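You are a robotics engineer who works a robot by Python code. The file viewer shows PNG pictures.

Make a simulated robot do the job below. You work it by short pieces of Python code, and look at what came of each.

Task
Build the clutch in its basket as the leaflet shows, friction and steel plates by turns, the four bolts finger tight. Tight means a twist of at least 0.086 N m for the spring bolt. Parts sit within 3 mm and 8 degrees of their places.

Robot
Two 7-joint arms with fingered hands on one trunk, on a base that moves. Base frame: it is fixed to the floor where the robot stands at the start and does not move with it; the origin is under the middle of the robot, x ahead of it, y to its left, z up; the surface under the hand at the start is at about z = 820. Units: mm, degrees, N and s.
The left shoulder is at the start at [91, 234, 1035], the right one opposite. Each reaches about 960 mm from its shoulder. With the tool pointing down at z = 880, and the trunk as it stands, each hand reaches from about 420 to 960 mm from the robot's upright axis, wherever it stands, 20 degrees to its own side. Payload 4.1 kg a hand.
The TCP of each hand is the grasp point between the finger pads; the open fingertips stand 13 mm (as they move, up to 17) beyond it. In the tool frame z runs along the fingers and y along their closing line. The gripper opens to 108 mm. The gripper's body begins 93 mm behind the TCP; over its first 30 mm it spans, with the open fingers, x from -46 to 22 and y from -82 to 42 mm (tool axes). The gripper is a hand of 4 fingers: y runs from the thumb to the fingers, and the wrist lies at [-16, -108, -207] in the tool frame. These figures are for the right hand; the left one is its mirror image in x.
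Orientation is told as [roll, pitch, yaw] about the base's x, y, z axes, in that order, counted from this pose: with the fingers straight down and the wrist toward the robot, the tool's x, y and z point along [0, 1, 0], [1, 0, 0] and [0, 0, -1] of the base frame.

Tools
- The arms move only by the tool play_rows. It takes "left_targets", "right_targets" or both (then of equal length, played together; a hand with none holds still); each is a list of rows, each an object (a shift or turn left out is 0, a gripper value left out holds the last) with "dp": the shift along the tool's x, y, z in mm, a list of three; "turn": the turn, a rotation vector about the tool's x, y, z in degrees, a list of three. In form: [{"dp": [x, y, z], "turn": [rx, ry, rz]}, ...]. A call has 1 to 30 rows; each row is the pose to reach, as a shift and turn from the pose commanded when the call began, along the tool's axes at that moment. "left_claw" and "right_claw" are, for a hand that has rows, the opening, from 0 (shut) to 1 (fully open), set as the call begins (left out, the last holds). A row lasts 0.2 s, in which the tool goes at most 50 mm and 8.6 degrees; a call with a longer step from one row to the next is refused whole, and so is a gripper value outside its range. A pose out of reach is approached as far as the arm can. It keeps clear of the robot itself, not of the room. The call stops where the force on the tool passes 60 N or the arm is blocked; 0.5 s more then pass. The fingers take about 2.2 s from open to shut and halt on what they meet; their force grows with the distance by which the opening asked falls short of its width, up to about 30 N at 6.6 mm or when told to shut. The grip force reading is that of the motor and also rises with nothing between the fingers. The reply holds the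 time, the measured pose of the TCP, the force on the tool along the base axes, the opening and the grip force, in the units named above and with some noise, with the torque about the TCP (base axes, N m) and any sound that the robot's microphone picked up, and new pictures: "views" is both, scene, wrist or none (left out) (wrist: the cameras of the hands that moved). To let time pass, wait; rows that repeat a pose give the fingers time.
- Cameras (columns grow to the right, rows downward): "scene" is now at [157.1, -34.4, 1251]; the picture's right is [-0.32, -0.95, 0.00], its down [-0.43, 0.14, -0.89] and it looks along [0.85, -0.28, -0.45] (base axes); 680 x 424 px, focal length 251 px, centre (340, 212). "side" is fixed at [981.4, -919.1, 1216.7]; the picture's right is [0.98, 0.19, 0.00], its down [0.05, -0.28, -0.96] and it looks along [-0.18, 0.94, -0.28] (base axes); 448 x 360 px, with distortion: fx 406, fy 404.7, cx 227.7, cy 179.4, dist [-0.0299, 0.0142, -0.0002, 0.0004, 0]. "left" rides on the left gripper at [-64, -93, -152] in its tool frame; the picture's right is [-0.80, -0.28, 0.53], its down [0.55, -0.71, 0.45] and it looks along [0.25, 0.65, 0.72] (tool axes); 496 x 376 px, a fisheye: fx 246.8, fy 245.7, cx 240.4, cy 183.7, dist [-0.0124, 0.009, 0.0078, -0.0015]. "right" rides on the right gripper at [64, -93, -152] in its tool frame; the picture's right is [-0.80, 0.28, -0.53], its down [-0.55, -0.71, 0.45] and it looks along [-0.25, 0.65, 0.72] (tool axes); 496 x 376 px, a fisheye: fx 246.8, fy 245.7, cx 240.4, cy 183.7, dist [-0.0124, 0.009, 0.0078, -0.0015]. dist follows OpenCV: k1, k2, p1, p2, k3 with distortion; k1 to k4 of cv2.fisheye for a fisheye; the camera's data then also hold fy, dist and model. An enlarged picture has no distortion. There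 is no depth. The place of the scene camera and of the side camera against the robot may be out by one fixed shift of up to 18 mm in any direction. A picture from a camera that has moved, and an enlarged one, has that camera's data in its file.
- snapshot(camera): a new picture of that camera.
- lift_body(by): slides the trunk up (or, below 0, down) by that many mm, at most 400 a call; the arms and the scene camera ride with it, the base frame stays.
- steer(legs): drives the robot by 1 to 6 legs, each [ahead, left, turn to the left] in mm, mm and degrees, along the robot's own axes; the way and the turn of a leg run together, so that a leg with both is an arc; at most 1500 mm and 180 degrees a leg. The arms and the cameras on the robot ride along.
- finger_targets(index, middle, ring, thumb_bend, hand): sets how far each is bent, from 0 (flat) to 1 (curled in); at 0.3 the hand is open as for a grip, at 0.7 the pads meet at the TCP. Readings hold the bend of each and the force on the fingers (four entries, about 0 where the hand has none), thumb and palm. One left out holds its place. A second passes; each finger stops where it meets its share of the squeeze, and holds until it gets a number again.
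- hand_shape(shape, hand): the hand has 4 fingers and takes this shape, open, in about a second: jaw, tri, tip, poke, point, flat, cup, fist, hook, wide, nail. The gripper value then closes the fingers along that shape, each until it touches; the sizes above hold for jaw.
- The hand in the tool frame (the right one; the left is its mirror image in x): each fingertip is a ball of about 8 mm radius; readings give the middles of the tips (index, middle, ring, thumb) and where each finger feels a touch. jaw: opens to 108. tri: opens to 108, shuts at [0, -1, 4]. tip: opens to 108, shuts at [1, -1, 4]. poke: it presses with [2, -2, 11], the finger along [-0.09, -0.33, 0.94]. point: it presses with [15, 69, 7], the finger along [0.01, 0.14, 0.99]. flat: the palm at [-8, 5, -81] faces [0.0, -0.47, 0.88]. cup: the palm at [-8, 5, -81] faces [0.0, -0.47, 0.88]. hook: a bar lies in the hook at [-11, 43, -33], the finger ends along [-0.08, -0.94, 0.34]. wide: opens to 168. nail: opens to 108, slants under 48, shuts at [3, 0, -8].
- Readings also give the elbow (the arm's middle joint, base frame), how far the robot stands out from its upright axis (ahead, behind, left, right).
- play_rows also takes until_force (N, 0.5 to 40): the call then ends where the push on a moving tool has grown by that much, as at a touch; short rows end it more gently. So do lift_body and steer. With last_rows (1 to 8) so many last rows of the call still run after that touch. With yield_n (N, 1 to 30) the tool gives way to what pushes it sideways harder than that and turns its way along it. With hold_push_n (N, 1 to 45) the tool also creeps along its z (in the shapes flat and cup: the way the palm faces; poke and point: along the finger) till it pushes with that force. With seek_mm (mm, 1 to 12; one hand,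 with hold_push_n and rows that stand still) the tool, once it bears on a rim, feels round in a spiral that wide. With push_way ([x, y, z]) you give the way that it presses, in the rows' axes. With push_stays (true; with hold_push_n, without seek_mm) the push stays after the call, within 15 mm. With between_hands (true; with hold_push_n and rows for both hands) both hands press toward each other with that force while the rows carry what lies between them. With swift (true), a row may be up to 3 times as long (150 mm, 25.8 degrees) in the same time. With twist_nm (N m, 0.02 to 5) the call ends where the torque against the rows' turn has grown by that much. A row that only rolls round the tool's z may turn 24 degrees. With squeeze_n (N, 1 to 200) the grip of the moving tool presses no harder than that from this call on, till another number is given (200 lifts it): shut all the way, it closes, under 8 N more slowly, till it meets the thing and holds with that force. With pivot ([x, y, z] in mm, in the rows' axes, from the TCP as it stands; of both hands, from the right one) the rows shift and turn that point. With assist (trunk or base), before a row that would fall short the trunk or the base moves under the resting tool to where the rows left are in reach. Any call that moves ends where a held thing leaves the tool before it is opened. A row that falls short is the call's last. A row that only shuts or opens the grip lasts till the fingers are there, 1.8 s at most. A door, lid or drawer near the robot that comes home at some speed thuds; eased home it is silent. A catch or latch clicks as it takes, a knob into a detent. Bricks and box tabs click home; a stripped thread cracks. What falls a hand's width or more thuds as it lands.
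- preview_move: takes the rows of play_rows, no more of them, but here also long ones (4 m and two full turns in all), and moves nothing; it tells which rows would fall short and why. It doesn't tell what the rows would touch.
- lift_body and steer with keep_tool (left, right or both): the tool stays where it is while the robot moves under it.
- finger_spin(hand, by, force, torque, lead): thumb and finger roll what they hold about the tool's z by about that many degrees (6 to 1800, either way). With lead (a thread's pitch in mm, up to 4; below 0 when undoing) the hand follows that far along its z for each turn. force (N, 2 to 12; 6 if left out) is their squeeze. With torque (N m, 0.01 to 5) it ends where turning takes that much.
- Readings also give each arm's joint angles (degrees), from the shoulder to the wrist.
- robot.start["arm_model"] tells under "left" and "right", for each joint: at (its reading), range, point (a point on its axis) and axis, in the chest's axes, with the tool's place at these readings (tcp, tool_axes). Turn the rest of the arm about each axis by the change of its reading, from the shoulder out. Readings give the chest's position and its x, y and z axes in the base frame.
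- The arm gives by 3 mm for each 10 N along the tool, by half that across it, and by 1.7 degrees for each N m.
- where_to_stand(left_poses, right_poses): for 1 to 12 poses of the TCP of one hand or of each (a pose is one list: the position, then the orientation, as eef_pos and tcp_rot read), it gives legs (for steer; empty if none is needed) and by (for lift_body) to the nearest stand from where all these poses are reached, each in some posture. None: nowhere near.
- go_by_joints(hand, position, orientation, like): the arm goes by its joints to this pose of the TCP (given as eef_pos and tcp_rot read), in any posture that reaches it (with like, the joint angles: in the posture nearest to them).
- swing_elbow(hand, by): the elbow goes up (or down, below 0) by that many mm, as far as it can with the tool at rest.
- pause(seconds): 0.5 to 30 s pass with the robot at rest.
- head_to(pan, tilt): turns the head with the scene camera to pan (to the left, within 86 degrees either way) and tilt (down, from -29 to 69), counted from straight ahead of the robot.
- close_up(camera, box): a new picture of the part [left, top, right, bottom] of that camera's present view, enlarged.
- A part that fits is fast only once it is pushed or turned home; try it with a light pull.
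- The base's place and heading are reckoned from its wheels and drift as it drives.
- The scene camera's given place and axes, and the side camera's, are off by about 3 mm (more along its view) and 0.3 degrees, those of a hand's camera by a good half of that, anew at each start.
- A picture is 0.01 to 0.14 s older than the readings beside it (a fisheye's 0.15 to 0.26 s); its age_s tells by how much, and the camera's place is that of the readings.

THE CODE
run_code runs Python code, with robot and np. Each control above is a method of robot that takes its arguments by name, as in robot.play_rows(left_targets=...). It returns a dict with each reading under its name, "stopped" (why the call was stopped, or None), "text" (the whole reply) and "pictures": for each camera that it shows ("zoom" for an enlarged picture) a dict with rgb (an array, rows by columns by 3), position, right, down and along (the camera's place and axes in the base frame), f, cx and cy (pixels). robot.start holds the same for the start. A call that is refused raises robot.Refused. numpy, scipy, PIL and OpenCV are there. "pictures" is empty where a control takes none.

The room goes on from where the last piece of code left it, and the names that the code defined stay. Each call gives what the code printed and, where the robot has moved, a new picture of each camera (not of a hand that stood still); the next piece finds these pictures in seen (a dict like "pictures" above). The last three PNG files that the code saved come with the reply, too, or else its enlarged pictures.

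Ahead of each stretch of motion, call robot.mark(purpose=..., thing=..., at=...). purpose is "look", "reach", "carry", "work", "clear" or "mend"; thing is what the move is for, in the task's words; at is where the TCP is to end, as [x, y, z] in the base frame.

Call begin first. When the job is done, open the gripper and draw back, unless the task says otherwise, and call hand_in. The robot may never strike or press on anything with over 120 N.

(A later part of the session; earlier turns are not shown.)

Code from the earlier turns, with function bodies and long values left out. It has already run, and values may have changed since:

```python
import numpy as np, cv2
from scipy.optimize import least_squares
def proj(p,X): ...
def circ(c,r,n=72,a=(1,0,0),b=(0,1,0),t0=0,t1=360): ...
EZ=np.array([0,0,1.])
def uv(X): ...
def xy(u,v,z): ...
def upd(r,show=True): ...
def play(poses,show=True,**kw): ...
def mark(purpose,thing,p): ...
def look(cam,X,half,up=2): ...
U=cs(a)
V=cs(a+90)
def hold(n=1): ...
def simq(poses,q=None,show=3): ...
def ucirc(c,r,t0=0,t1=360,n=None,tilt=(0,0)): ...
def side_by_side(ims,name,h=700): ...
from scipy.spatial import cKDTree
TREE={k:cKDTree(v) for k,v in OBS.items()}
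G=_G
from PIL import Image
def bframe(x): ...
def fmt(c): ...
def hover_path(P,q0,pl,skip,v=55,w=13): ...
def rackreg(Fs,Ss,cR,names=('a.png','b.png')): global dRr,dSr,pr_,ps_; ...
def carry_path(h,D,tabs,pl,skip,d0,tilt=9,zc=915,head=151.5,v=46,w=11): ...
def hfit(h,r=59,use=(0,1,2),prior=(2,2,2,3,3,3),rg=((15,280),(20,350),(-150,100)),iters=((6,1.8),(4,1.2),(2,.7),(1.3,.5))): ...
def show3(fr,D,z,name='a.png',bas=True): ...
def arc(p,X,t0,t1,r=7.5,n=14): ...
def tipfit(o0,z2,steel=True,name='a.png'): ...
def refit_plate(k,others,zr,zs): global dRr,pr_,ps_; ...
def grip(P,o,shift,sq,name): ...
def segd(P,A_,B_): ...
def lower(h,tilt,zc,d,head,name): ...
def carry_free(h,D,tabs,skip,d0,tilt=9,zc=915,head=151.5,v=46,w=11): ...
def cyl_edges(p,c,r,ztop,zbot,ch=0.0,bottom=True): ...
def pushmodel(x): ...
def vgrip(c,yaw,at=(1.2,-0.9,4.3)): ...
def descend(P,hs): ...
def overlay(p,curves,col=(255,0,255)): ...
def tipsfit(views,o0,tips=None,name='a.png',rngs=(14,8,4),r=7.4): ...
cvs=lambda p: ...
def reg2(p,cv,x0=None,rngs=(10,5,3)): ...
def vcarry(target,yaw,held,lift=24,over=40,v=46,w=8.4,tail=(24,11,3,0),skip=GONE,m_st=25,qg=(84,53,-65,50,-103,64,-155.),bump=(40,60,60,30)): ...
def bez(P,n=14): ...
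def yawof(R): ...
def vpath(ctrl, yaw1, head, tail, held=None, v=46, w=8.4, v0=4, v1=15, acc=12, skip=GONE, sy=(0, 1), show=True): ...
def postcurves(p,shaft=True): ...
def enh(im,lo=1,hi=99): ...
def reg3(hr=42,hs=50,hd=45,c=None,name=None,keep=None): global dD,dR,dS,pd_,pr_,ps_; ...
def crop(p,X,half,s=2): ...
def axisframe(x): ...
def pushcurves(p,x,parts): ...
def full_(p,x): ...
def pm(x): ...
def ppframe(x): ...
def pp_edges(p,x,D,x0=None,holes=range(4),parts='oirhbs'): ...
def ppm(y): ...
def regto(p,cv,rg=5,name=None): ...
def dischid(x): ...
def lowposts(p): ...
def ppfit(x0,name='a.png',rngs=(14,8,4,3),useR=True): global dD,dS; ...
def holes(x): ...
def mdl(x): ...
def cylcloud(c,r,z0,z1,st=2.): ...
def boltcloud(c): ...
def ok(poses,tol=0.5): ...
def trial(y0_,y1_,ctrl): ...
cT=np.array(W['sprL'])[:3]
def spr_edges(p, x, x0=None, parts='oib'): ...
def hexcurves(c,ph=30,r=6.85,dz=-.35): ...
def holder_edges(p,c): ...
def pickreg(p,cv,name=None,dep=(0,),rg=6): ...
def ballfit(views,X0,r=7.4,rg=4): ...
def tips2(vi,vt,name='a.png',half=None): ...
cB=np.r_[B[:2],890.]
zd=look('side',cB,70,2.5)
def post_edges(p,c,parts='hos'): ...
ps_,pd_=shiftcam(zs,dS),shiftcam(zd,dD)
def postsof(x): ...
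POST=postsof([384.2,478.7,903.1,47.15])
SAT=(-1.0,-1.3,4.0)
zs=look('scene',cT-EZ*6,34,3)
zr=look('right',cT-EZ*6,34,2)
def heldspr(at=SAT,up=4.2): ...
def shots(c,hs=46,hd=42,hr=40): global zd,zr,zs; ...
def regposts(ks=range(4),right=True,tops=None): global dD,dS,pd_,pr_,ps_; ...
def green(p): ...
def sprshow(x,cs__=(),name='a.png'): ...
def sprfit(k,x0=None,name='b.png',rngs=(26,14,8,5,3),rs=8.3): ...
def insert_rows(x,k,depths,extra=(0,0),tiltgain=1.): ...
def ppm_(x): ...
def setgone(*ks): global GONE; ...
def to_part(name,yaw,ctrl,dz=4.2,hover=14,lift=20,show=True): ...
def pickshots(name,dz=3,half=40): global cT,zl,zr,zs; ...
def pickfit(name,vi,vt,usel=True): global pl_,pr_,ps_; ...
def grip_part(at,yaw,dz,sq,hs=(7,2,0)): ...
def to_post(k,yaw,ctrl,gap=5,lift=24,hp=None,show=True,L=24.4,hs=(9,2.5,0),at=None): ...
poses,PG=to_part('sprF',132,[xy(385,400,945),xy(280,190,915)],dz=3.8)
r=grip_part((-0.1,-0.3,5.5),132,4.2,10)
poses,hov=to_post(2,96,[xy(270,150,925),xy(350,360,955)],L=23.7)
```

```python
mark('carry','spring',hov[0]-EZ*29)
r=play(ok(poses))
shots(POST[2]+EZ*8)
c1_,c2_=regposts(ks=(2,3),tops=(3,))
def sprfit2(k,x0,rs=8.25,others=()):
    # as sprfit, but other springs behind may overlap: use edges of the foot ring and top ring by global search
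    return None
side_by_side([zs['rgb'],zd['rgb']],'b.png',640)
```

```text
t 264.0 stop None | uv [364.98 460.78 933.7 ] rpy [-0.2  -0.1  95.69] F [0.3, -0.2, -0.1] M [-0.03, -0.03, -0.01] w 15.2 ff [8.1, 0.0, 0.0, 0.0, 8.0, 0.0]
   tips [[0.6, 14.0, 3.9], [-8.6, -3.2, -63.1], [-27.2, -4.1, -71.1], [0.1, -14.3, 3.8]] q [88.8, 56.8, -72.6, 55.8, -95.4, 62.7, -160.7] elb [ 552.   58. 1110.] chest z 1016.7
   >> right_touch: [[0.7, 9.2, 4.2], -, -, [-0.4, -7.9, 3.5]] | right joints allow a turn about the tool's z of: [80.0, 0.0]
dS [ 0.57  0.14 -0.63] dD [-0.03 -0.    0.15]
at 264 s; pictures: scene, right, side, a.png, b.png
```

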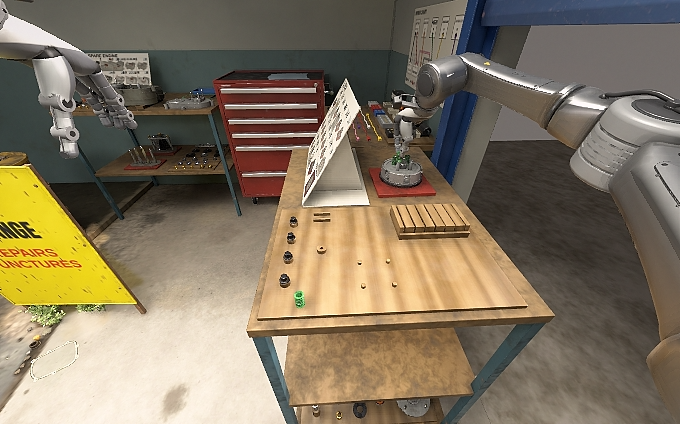

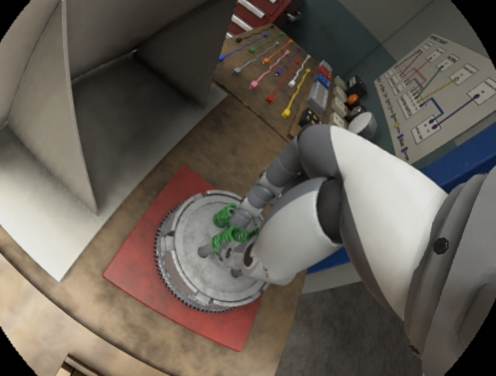

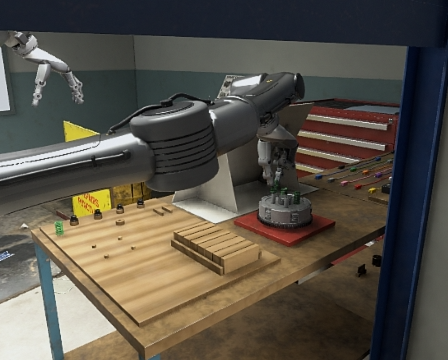

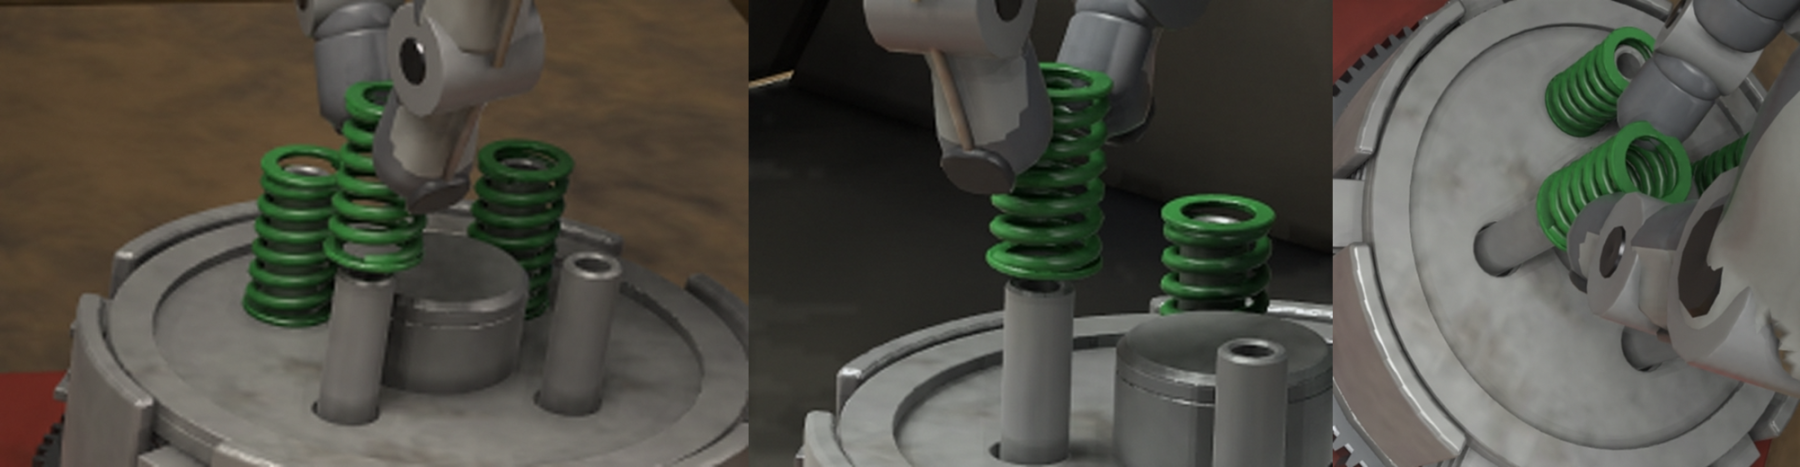

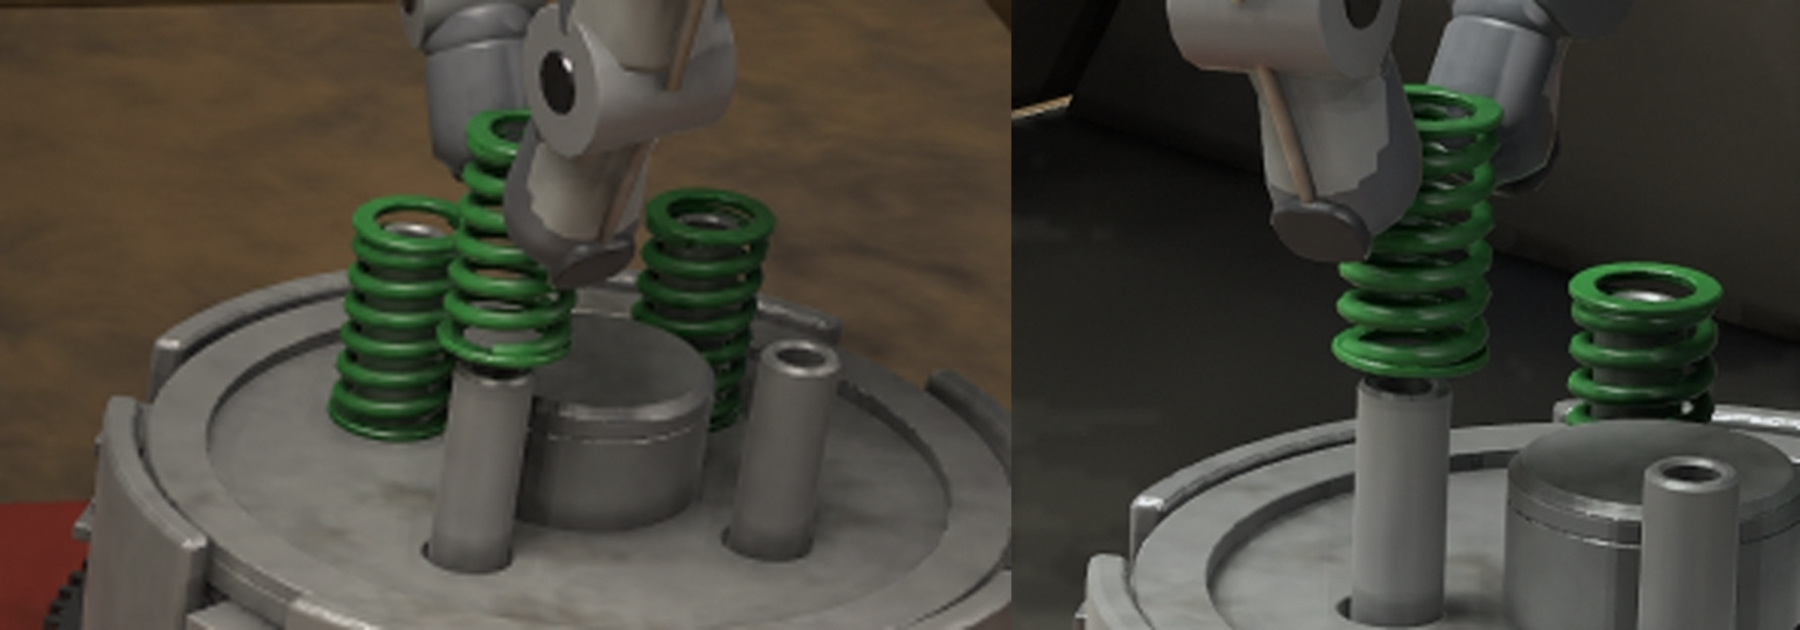

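```python
def sprfit(k,x0,placed=(),rs=8.24):
    gs,gd=green(ps_),green(pd_); data=[]
    for p,g,dirs in zip((ps_,pd_),(gs,gd),(np.r_[10:171:10,180,190,205,220,235,250],np.r_[10:171:10,0,-10,-25,-45,-65,-90])):
        m=cv2.morphologyEx((g['rgb'][...,0]>90).astype(np.uint8),cv2.MORPH_OPEN,np.ones((3,3),np.uint8))
        c,e1,e2,n=axisframe(x0); q=proj(p,np.array([c,c+n*28])); dn=(q[0]-q[1])/np.linalg.norm(q[0]-q[1]); rt=np.array([dn[1],-dn[0]]); s_=p['f']/np.linalg.norm(c-p['position'])
        bad=np.zeros_like(m)
        for j in placed: cv2.fillConvexPoly(bad,cv2.convexHull(np.round(proj(p,np.vstack([ucirc(np.r_[POST[j][:2],z_],9.6,0,360,30) for z_ in (876.5,907)]))).astype(np.int32)),1)
        m=m&(1-bad); badd=cv2.dilate(bad,np.ones((int(2.4*s_)|1,)*2,np.uint8))
        J,I=np.nonzero(m); Q=np.c_[I,J].astype(float); u_=(Q-q[0])@rt/s_; v_=(Q-q[0])@dn/s_; Q=Q[(abs(u_)<13)&(v_<7.5)&(v_>-36)]
        D=np.array([np.cos(np.radians(t))*rt+np.sin(np.radians(t))*dn for t in dirs])
        M_=proj(p,np.vstack([circ(c+n*h,rs,72,e1,e2,0,360) for h in (0,27.9)])); sp=np.round(M_[(M_@D.T).argmax(0)]).astype(int); keep=badd[sp[:,1],sp[:,0]]==0
        keep&=~((dirs>=172)&(dirs<=190)&(badd[np.round(q[0]-rt*rs*s_)[::-1].astype(int)[0],np.round(q[0]-rt*rs*s_).astype(int)[0]]>0))
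        D=D[keep]; print(dirs[keep]); data.append((p,D,np.sort(Q@D.T,axis=0)[-3]+.5,s_))
    def res(x):
        c,e1,e2,n=axisframe(x); Xr=np.vstack([circ(c+n*h,x[5],72,e1,e2,0,360) for h in (0,27.9)])
        return np.concatenate([((proj(p,Xr)@D.T).max(0)-h)/s_ for p,D,h,s_ in data]+[[(x[5]-rs)*4]])
    o=least_squares(res,np.r_[x0[:5],rs],loss='soft_l1',f_scale=.15); x=o.x
    u_=uv(POST[k]); print('spring foot from the post: U %.2f V %.2f, gap %.1f, tilt %.2f %.2f, r %.2f, rms %.2f'%(x[0]-u_[0],x[1]-u_[1],x[2]-u_[2],x[3],x[4],x[5],np.sqrt(np.mean(o.fun**2)))); return x[:5]
xs=sprfit(2,np.r_[uv(POST[2]+EZ*4),0,0],placed=(0,1)); sprshow(xs,(c1_,c2_),'b.png')
```

```text
[ 10  20  30  40  50  60  70  80  90 205 220 235 250]
[ 10  20  30  40  50  60  70  80  90 100 110 120 130 140 150 160 170   0 -10 -25 -45 -65 -90]
spring foot from the post: U 0.42 V 0.21, gap 3.8, tilt 1.00 1.39, r 8.26, rms 0.10
at 264 s; pictures: b.png
```

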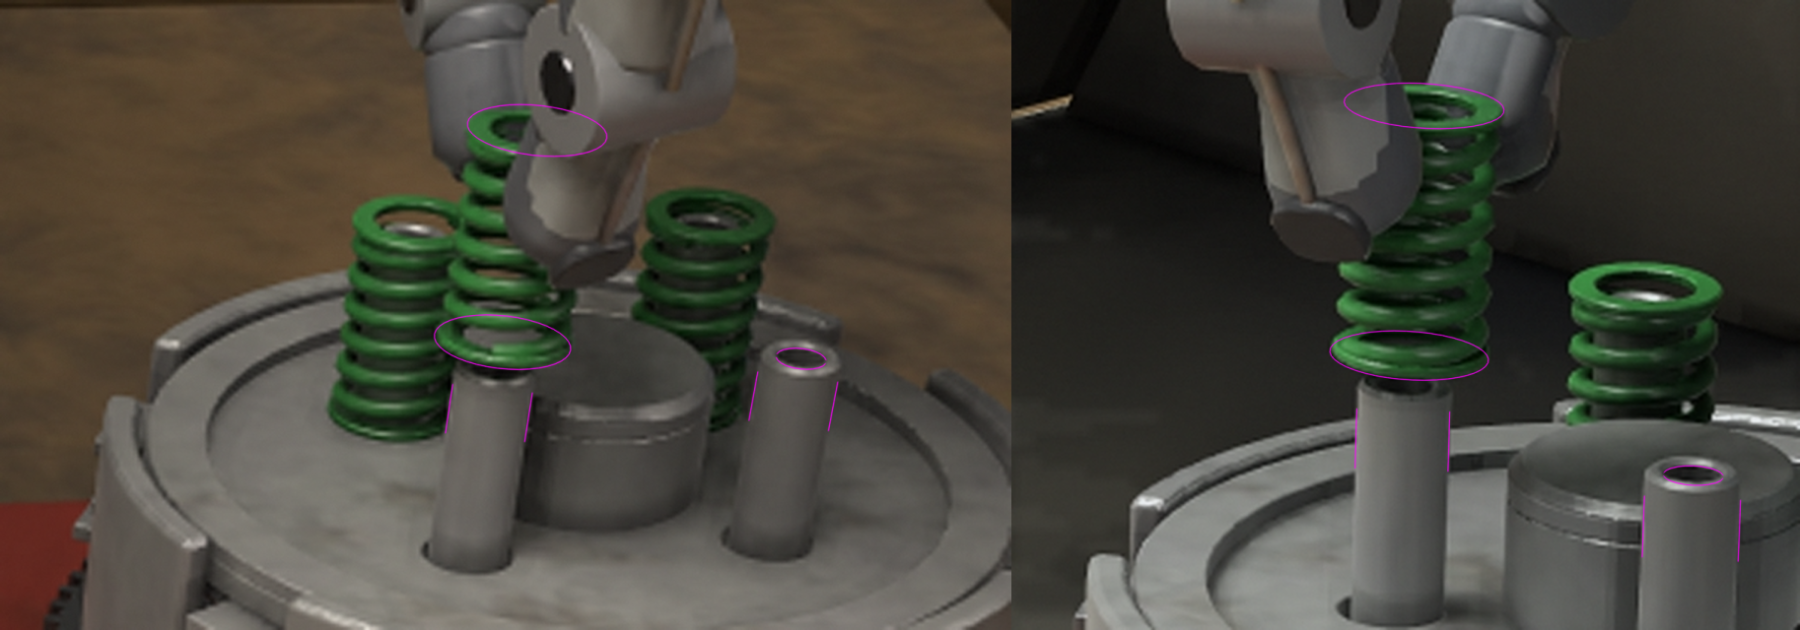

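```python
rows=ok(insert_rows(xs,2,(-1.2,1.5,5,10,15,19.5,22.5,24.0),extra=(-.15,.1)))
r=play(rows,until_force=3)
print(uv(G.cmd[0]),uv(rows[-1][0]))
shots(POST[2]-EZ*8)
```

```text
t 266.2 stop None | uv [363.46 459.64 907.1 ] rpy [-1.2  -1.1  95.59] F [0.0, 0.1, 0.2] M [0.0, 0.0, 0.01] w 15.1 ff [8.2, 0.0, 0.1, 0.0, 8.3, 0.1]
   tips [[0.6, 14.0, 3.9], [-8.6, -3.2, -63.1], [-27.2, -4.1, -71.1], [0.1, -14.3, 3.8]] q [86.9, 57.2, -73.6, 58.9, -97.9, 59.8, -157.8] elb [ 555.   56. 1096.] chest z 1016.7
   >> right_touch: [[0.8, 9.2, 4.1], -, -, [-0.9, -7.9, 3.3]] | right joints allow a turn about the tool's z of: [90.0, 0.0]
[364.55 458.75 908.04] [364.55 458.75 908.04]
at 266 s; pictures: scene, right, side, a.png
```

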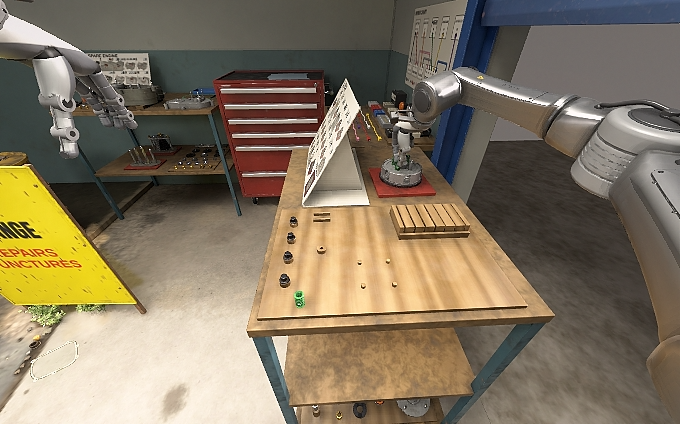

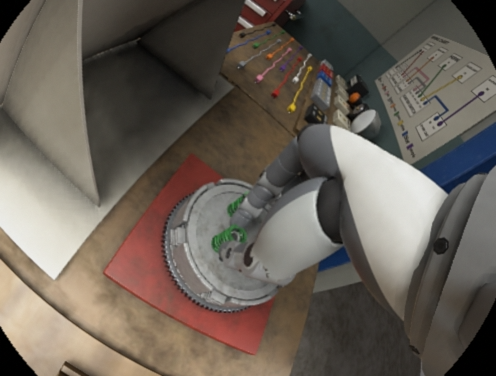

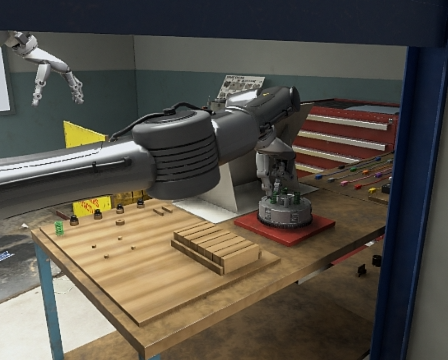

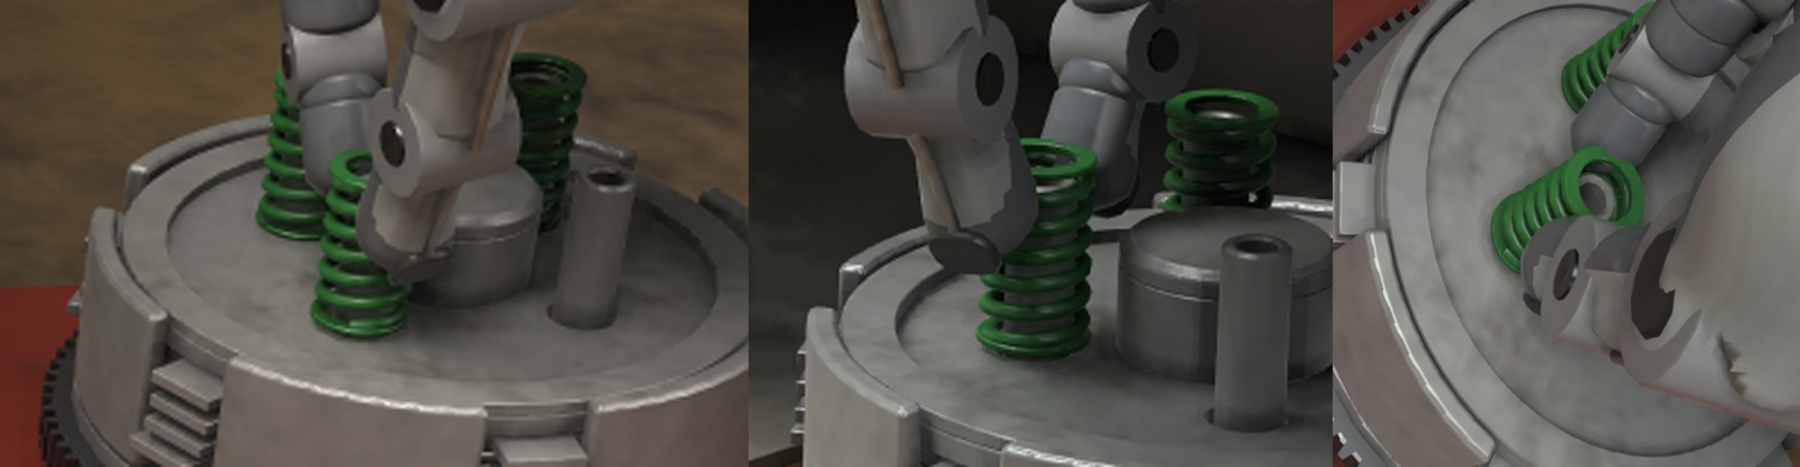

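```python
TREE['post2']=cKDTree(cylcloud(POST[2],8.3,878,906))
poses,PG=to_part('sprN',125,[xy(335,360,940),xy(200,170,910)],dz=4.2); ok(poses)
mark('clear','spring',G.cmd[0])
r=play(hold(2),right_claw=0.21)
mark('reach','spring',PG[0])
r=play(poses)
r=robot.pause(seconds=0.5); upd(r)
pickshots('sprN'); zl=look('side',cT+EZ*3,40,4)
side_by_side([z_['rgb'] for z_ in (zs,zr,zl)],'a.png',480)
```

```text
16 {'ha/door': (25.6, 8.5), 'ha/table': (31.0, 14.5), 'ha/basket': (22.6, 1.0), 'ha/sprN': (3.0, 14.5), 'ha/b4': (33.4, 14.5), 'ha/post1': (33.0, 1.0), 'ha/post2': (19.6, 1.0), 'ha/boss': (34.8, 1.0)} end q [  98.   46.  -73.  130. -112.   75. -100.] max err 0.0 elb z 1154.0
[[365, 459, 920], [361, 449, 938], [346, 417, 942], [325, 378, 940], [303, 338, 936], [279, 299, 932], [254, 261, 928], [229, 223, 924], [203, 186, 920], [176, 149, 916], [149, 112, 911], [123, 78, 905], [103, 53, 896], [94, 42, 883], [94, 42, 875], [94, 42, 872]]
t 267.8 stop None | uv [363.6  459.62 907.1 ] rpy [-1.2  -1.1  95.59] F [-0.4, 0.4, -0.3] M [0.0, 0.0, 0.05] w 23.5 ff [0.0, 0.1, 0.0, 0.0, 0.0, 0.0]
   tips [[-0.3, 18.8, 3.7], [-9.2, -6.8, -54.3], [-26.7, -7.6, -61.0], [-1.1, -19.4, 2.7]] q [86.9, 57.2, -73.6, 58.9, -97.9, 59.8, -157.8] elb [ 555.   56. 1096.] chest z 1016.7
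   >> right_mean force: [-0.01, 0.22, 0.06] | right joints allow a turn about the tool's z of: [90.0, 0.0]
t 272.1 stop None | uv [ 91.81  43.93 870.2 ] rpy [ -0.1    0.3  124.69] F [-0.3, 1.0, 0.6] M [0.0, 0.0, 0.0] w 24.1 ff [0.0, 0.0, 0.0, 0.1, 0.0, 0.0]
   tips [[-0.3, 18.8, 3.7], [-8.7, -3.3, -50.8], [-27.2, -7.4, -60.0], [-1.1, -19.4, 2.7]] q [98.1, 45.9, -73.9, 129.5, -112.1, 75.4, -99.7] elb [ 470.   85. 1142.] chest z 1018.1
   >> right joints allow a turn about the tool's z of: [330.0, -40.0]
t 272.6 stop None | uv [ 91.79  43.79 869.8 ] rpy [ -0.1    0.3  124.69] F [0.0, 0.2, 0.4] M [0.0, -0.02, -0.01] w 24.1 ff [0.0, 0.2, 0.1, 0.1, 0.1, 0.1]
   tips [[-0.3, 18.8, 3.7], [-8.7, -3.3, -50.8], [-27.2, -7.4, -60.0], [-1.1, -19.4, 2.7]] q [98.1, 45.9, -73.9, 129.5, -112.2, 75.4, -99.6] elb [ 470.   85. 1142.] chest z 1018.1
   >> right_mean force: [0.32, 0.27, 0.36]
at 273 s; pictures: scene, right, side, a.png
```

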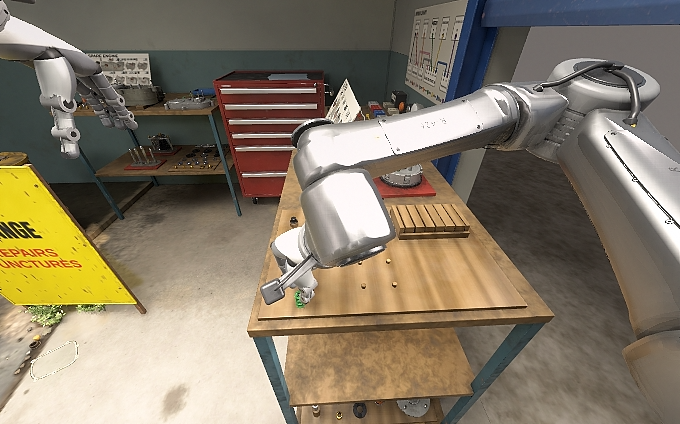

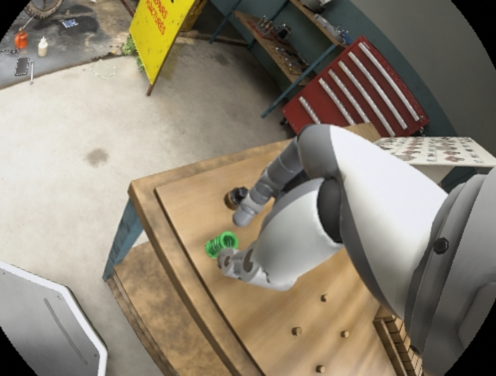

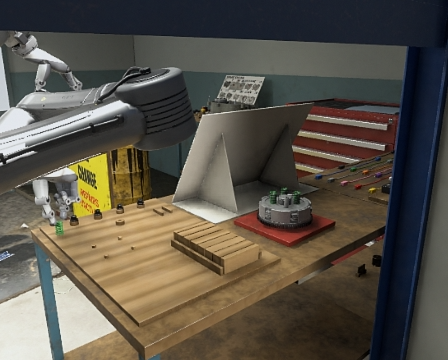

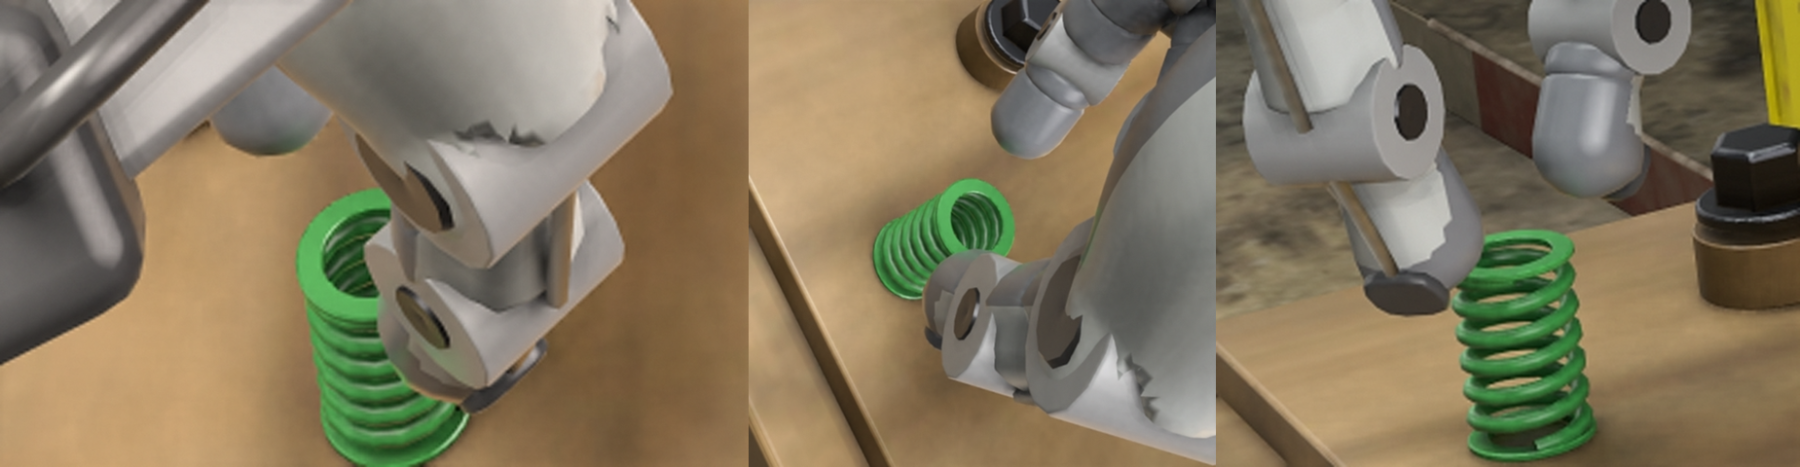

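```python
Xi,Xt,m_=pickfit('sprN',[('r',50,200),('s',30,150),('l',50,170)],[('r',190,280),('s',100,160),('l',-20,50)])
```

```text
gsearch [ 0.93  0.25 -0.75 -3.  ] next [0.92 0.   0.5  3.  ]
reg [-1.02 -1.09  2.72] in cam axes [ 0.35 -0.94 -2.94]
gsearch [ 0.6   0.25 -0.25  0.  ] next [ 0.37 -0.25  0.75  0.  ]
reg [ 0.14 -0.1   0.53] in cam axes [ 0.18 -0.44 -0.3 ]
gsearch [0.67 0.5  0.25 0.  ] next [ 0.5  -2.    0.75  0.  ]
reg [ 0.69 -0.05 -0.03] in cam axes [ 0.66  0.08 -0.18]
ball miss [np.float64(0.17), np.float64(0.22), np.float64(0.05)] tool [-0.65 19.12  5.79]
ball miss [np.float64(0.21), np.float64(0.84), np.float64(0.67)] tool [ -1.14 -18.45   5.59]
middle in commanded tool axes [-0.89  0.34  5.69]
at 273 s; pictures: b.png, a.png
```

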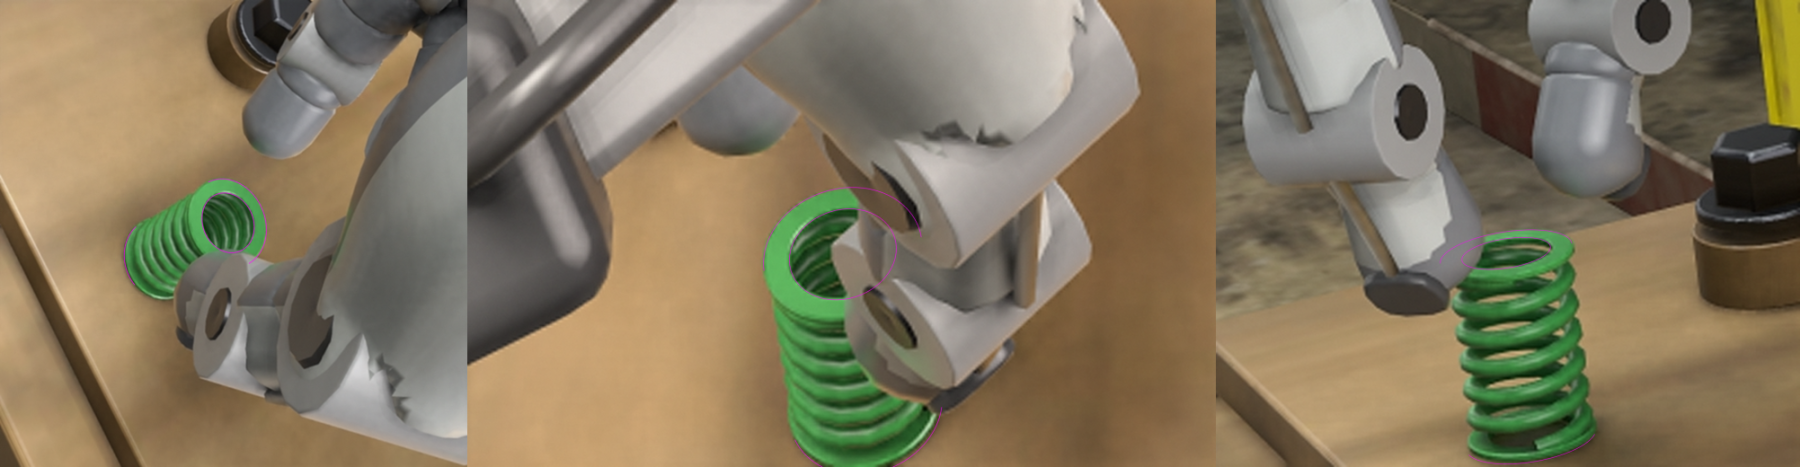

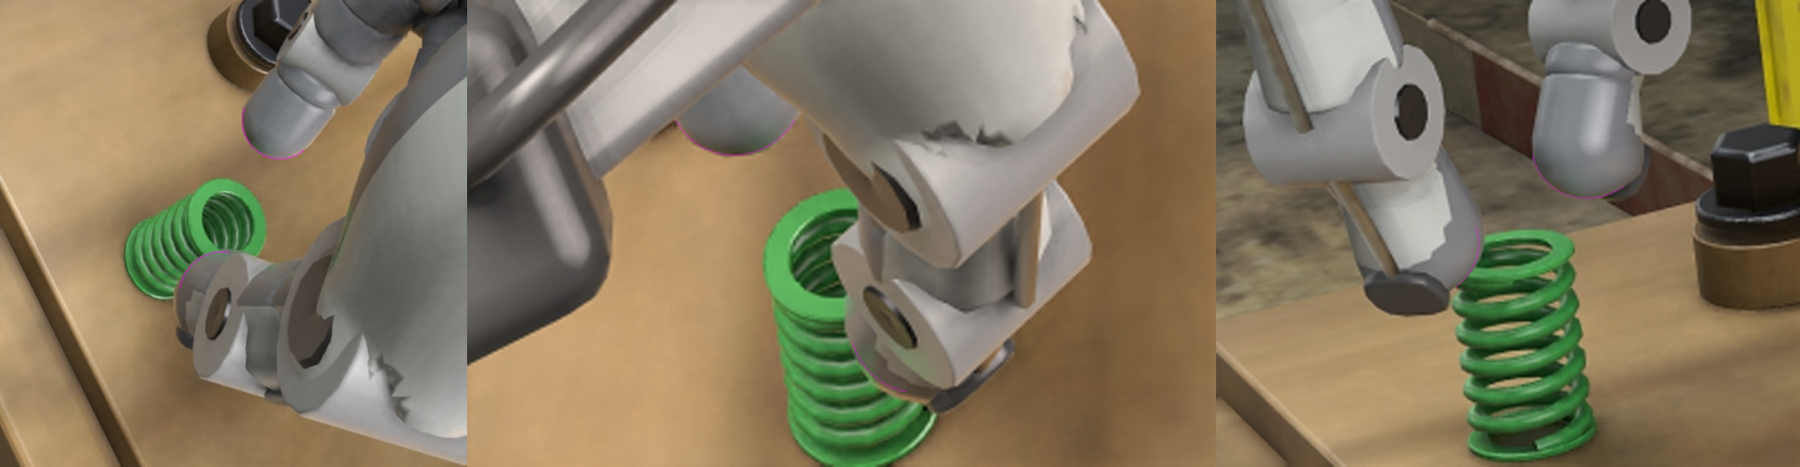

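```python
r=grip_part((-0.6,0.3,5.7),125,4.2,10)
pickshots('sprN',-6,34)
setgone('sprN'); BOFF=1.3*U+0.1*V+EZ*.8
poses,hov=to_post(3,84,[xy(210,150,915),xy(370,350,950)],L=23.7)
```

```text
t 275.4 stop None | uv [ 93.84  41.07 857.3 ] rpy [ -0.1    0.3  124.69] F [0.7, -1.1, -0.1] M [0.0, -0.02, 0.01] w 13.9 ff [8.8, 0.0, 0.0, 0.1, 8.8, 0.0]
   tips [[0.7, 12.4, 4.5], [-9.7, -3.2, -60.9], [-27.1, -6.3, -68.6], [0.2, -15.4, 3.5]] q [97.0, 45.4, -74.8, 130.2, -114.1, 75.4, -98.7] elb [ 469.   86. 1138.] chest z 1018.1
   >> right_mean force: [0.27, 0.26, 0.02] | right_touch: [[-0.1, 7.2, 4.0], -, -, [-0.3, -9.0, 2.9]] | right joints allow a turn about the tool's z of: [330.0, -40.0]
18 {'ha/door': (16.5, 6.5), 'ha/basket': (22.5, 16.5), 'ha/post0': (25.7, 16.5), 'ha/post2': (33.4, 16.5), 'ha/post3': (22.6, 16.5), 'ha/boss': (31.6, 16.5), 'he/table': (30.7, 1.0), 'he/basket': (5.9, 16.5), 'he/post0': (21.8, 16.5), 'he/post2': (23.1, 16.5), 'he/post3': (6.1, 16.5), 'he/boss': (15.2, 16.5)} end q [  90.   58.  -76.   54.  -99.   65. -151.] max err 0.0 elb z 1155.0
[[95, 41, 870], [99, 45, 890], [121, 67, 900], [150, 98, 908], [179, 131, 914], [207, 165, 920], [235, 199, 926], [263, 234, 931], [289, 269, 937], [315, 305, 942], [339, 342, 948], [363, 379, 953], [384, 416, 958], [398, 444, 960], [405, 461, 956], [405, 461, 946], [405, 461, 939], [405, 461, 937]]
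at 275 s; pictures: scene, right, side, a.png
```

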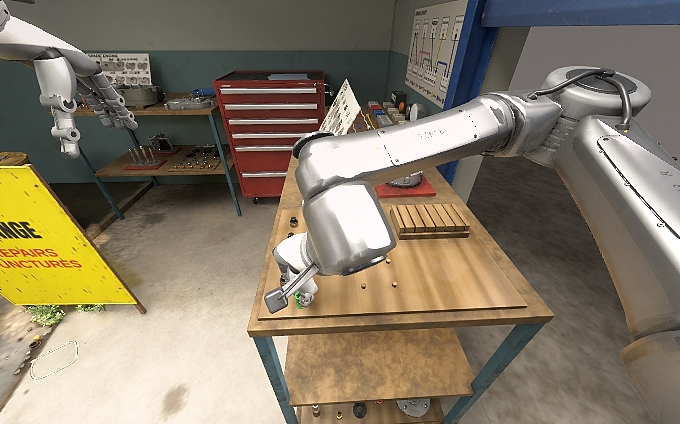

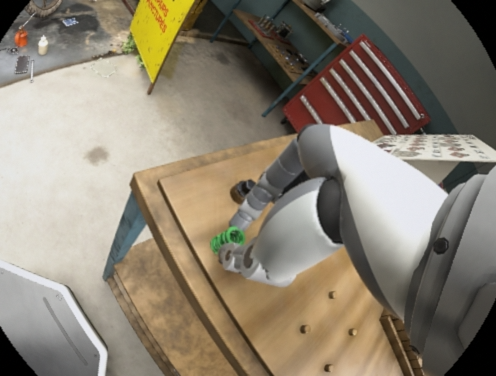

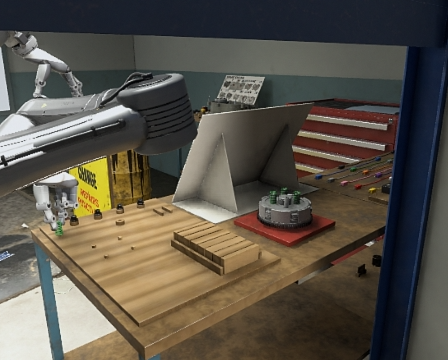

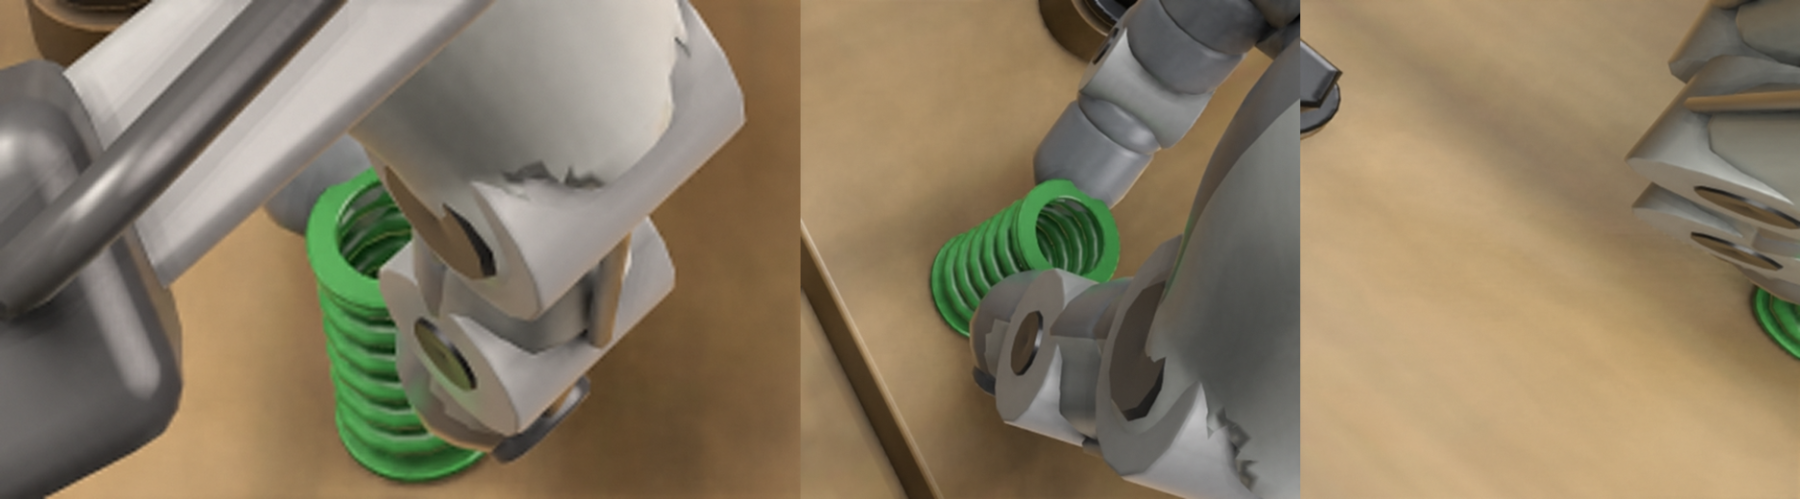

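```python
def to_post(k,yaw,ctrl,gap=5,lift=24,hp=None,show=True,L=23.7,hs=(9,2.5,0),at=None,sy=(.1,.9),up=25):
    hov_=vgrip(POST[k]+BOFF+EZ*(gap+L),yaw,SAT if at is None else at); q_=G.cmd[0]
    ps__=vpath([q_+EZ*(lift+up)]+ctrl+[hov_[0]+EZ*34,hov_[0]+EZ*19],yaw,[(q_+EZ*lift,G.cmd[1])],descend(hov_,hs),heldspr() if hp is None else hp,v0=5,show=show,sy=sy)
    return ps__,hov_
for ctrl,sy in (([xy(210,150,915),xy(370,350,950)],(.3,1)),([xy(160,180,905),xy(350,330,940)],(.3,1)),([xy(150,200,905),xy(340,330,940)],(.4,1))):
    poses,hov=to_post(3,86,ctrl,sy=sy,show=False)
    print([o_[0][6].round().item() for o_ in simq(poses,show=0)])
```

```text
18 {'ha/door': (20.4, 4.5), 'ha/basket': (22.6, 16.5), 'ha/post0': (25.7, 16.5), 'ha/post2': (33.6, 16.5), 'ha/post3': (22.6, 16.5), 'ha/boss': (31.5, 16.5), 'he/table': (30.7, 1.0), 'he/basket': (5.9, 16.5), 'he/post0': (21.7, 16.5), 'he/post2': (23.0, 16.5), 'he/post3': (6.1, 16.5), 'he/boss': (15.1, 16.5)} end q [  90.   58.  -76.   54.  -97.   64. -153.] max err 0.0 elb z 1155.0
[-100.0, -103.0, -109.0, -118.0, -128.0, -137.0, -143.0, -145.0, -145.0, -144.0, -143.0, -144.0, -147.0, -151.0, -154.0, -154.0, -153.0, -153.0]
18 {'ha/door': (27.2, 5.0), 'ha/basket': (22.6, 16.5), 'ha/post0': (25.7, 16.5), 'ha/post2': (33.6, 16.5), 'ha/post3': (22.6, 16.5), 'ha/boss': (31.5, 16.5), 'he/table': (30.5, 1.0), 'he/basket': (5.9, 16.5), 'he/post0': (21.7, 16.5), 'he/post2': (23.0, 16.5), 'he/post3': (6.1, 16.5), 'he/boss': (15.1, 16.5)} end q [  90.   58.  -76.   54.  -97.   64. -153.] max err 0.0 elb z 1154.0
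[-100.0, -103.0, -110.0, -118.0, -128.0, -136.0, -142.0, -145.0, -145.0, -144.0, -143.0, -144.0, -147.0, -151.0, -154.0, -154.0, -153.0, -153.0]
18 {'ha/door': (29.8, 5.0), 'ha/basket': (22.6, 16.5), 'ha/post0': (25.7, 16.5), 'ha/post2': (33.6, 16.5), 'ha/post3': (22.6, 16.5), 'ha/boss': (31.5, 16.5), 'he/table': (30.4, 1.0), 'he/basket': (5.9, 16.5), 'he/post0': (21.7, 16.5), 'he/post2': (23.0, 16.5), 'he/post3': (6.1, 16.5), 'he/boss': (15.1, 16.5)} end q [  90.   58.  -77.   54.  -97.   63. -153.] max err 0.0 elb z 1154.0
[-100.0, -103.0, -110.0, -118.0, -128.0, -137.0, -146.0, -151.0, -152.0, -150.0, -147.0, -146.0, -147.0, -151.0, -154.0, -154.0, -153.0, -153.0]
at 275 s; pictures: none, as the robot has not moved
```

```python
mark('carry','spring',hov[0]-EZ*29)
r=play(ok(poses))
shots(POST[3]+EZ*8)
c1_,c2_=regposts(ks=(3,),tops=())
xs=sprfit(3,np.r_[uv(POST[3]+EZ*4.5),0,0],placed=(0,1,2)); sprshow(xs,(c1_,c2_),'b.png')
```

```text
t 280.2 stop None | uv [403.28 461.46 935.8 ] rpy [ 0.2  -0.3  85.79] F [0.6, 0.1, 0.0] M [0.0, 0.01, -0.02] w 13.4 ff [8.8, 0.0, 0.1, 0.1, 8.8, 0.0]
   tips [[0.7, 12.4, 4.5], [-8.6, -2.1, -64.1], [-27.7, -3.9, -71.4], [0.2, -15.4, 3.5]] q [90.2, 59.3, -75.7, 56.3, -98.0, 63.8, -151.6] elb [ 560.   49. 1116.] chest z 1016.2
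   >> right_touch: [[1.1, 7.5, 4.0], -, -, [-0.2, -9.0, 3.0]] | right joints allow a turn about the tool's z of: [80.0, -10.0]
dS [ 0.57  0.14 -0.63] dD [-0.   -0.    0.15]
[ 10  20  30  40  50  60  70  80  90 205 220 235 250]
[ 10  20  30  40  50  60  70   0 -10 -25 -45 -65 -90]
spring foot from the post: U -1.12 V -0.84, gap 4.0, tilt 0.71 0.70, r 8.23, rms 0.09
at 280 s; pictures: scene, right, side, a.png, b.png
```

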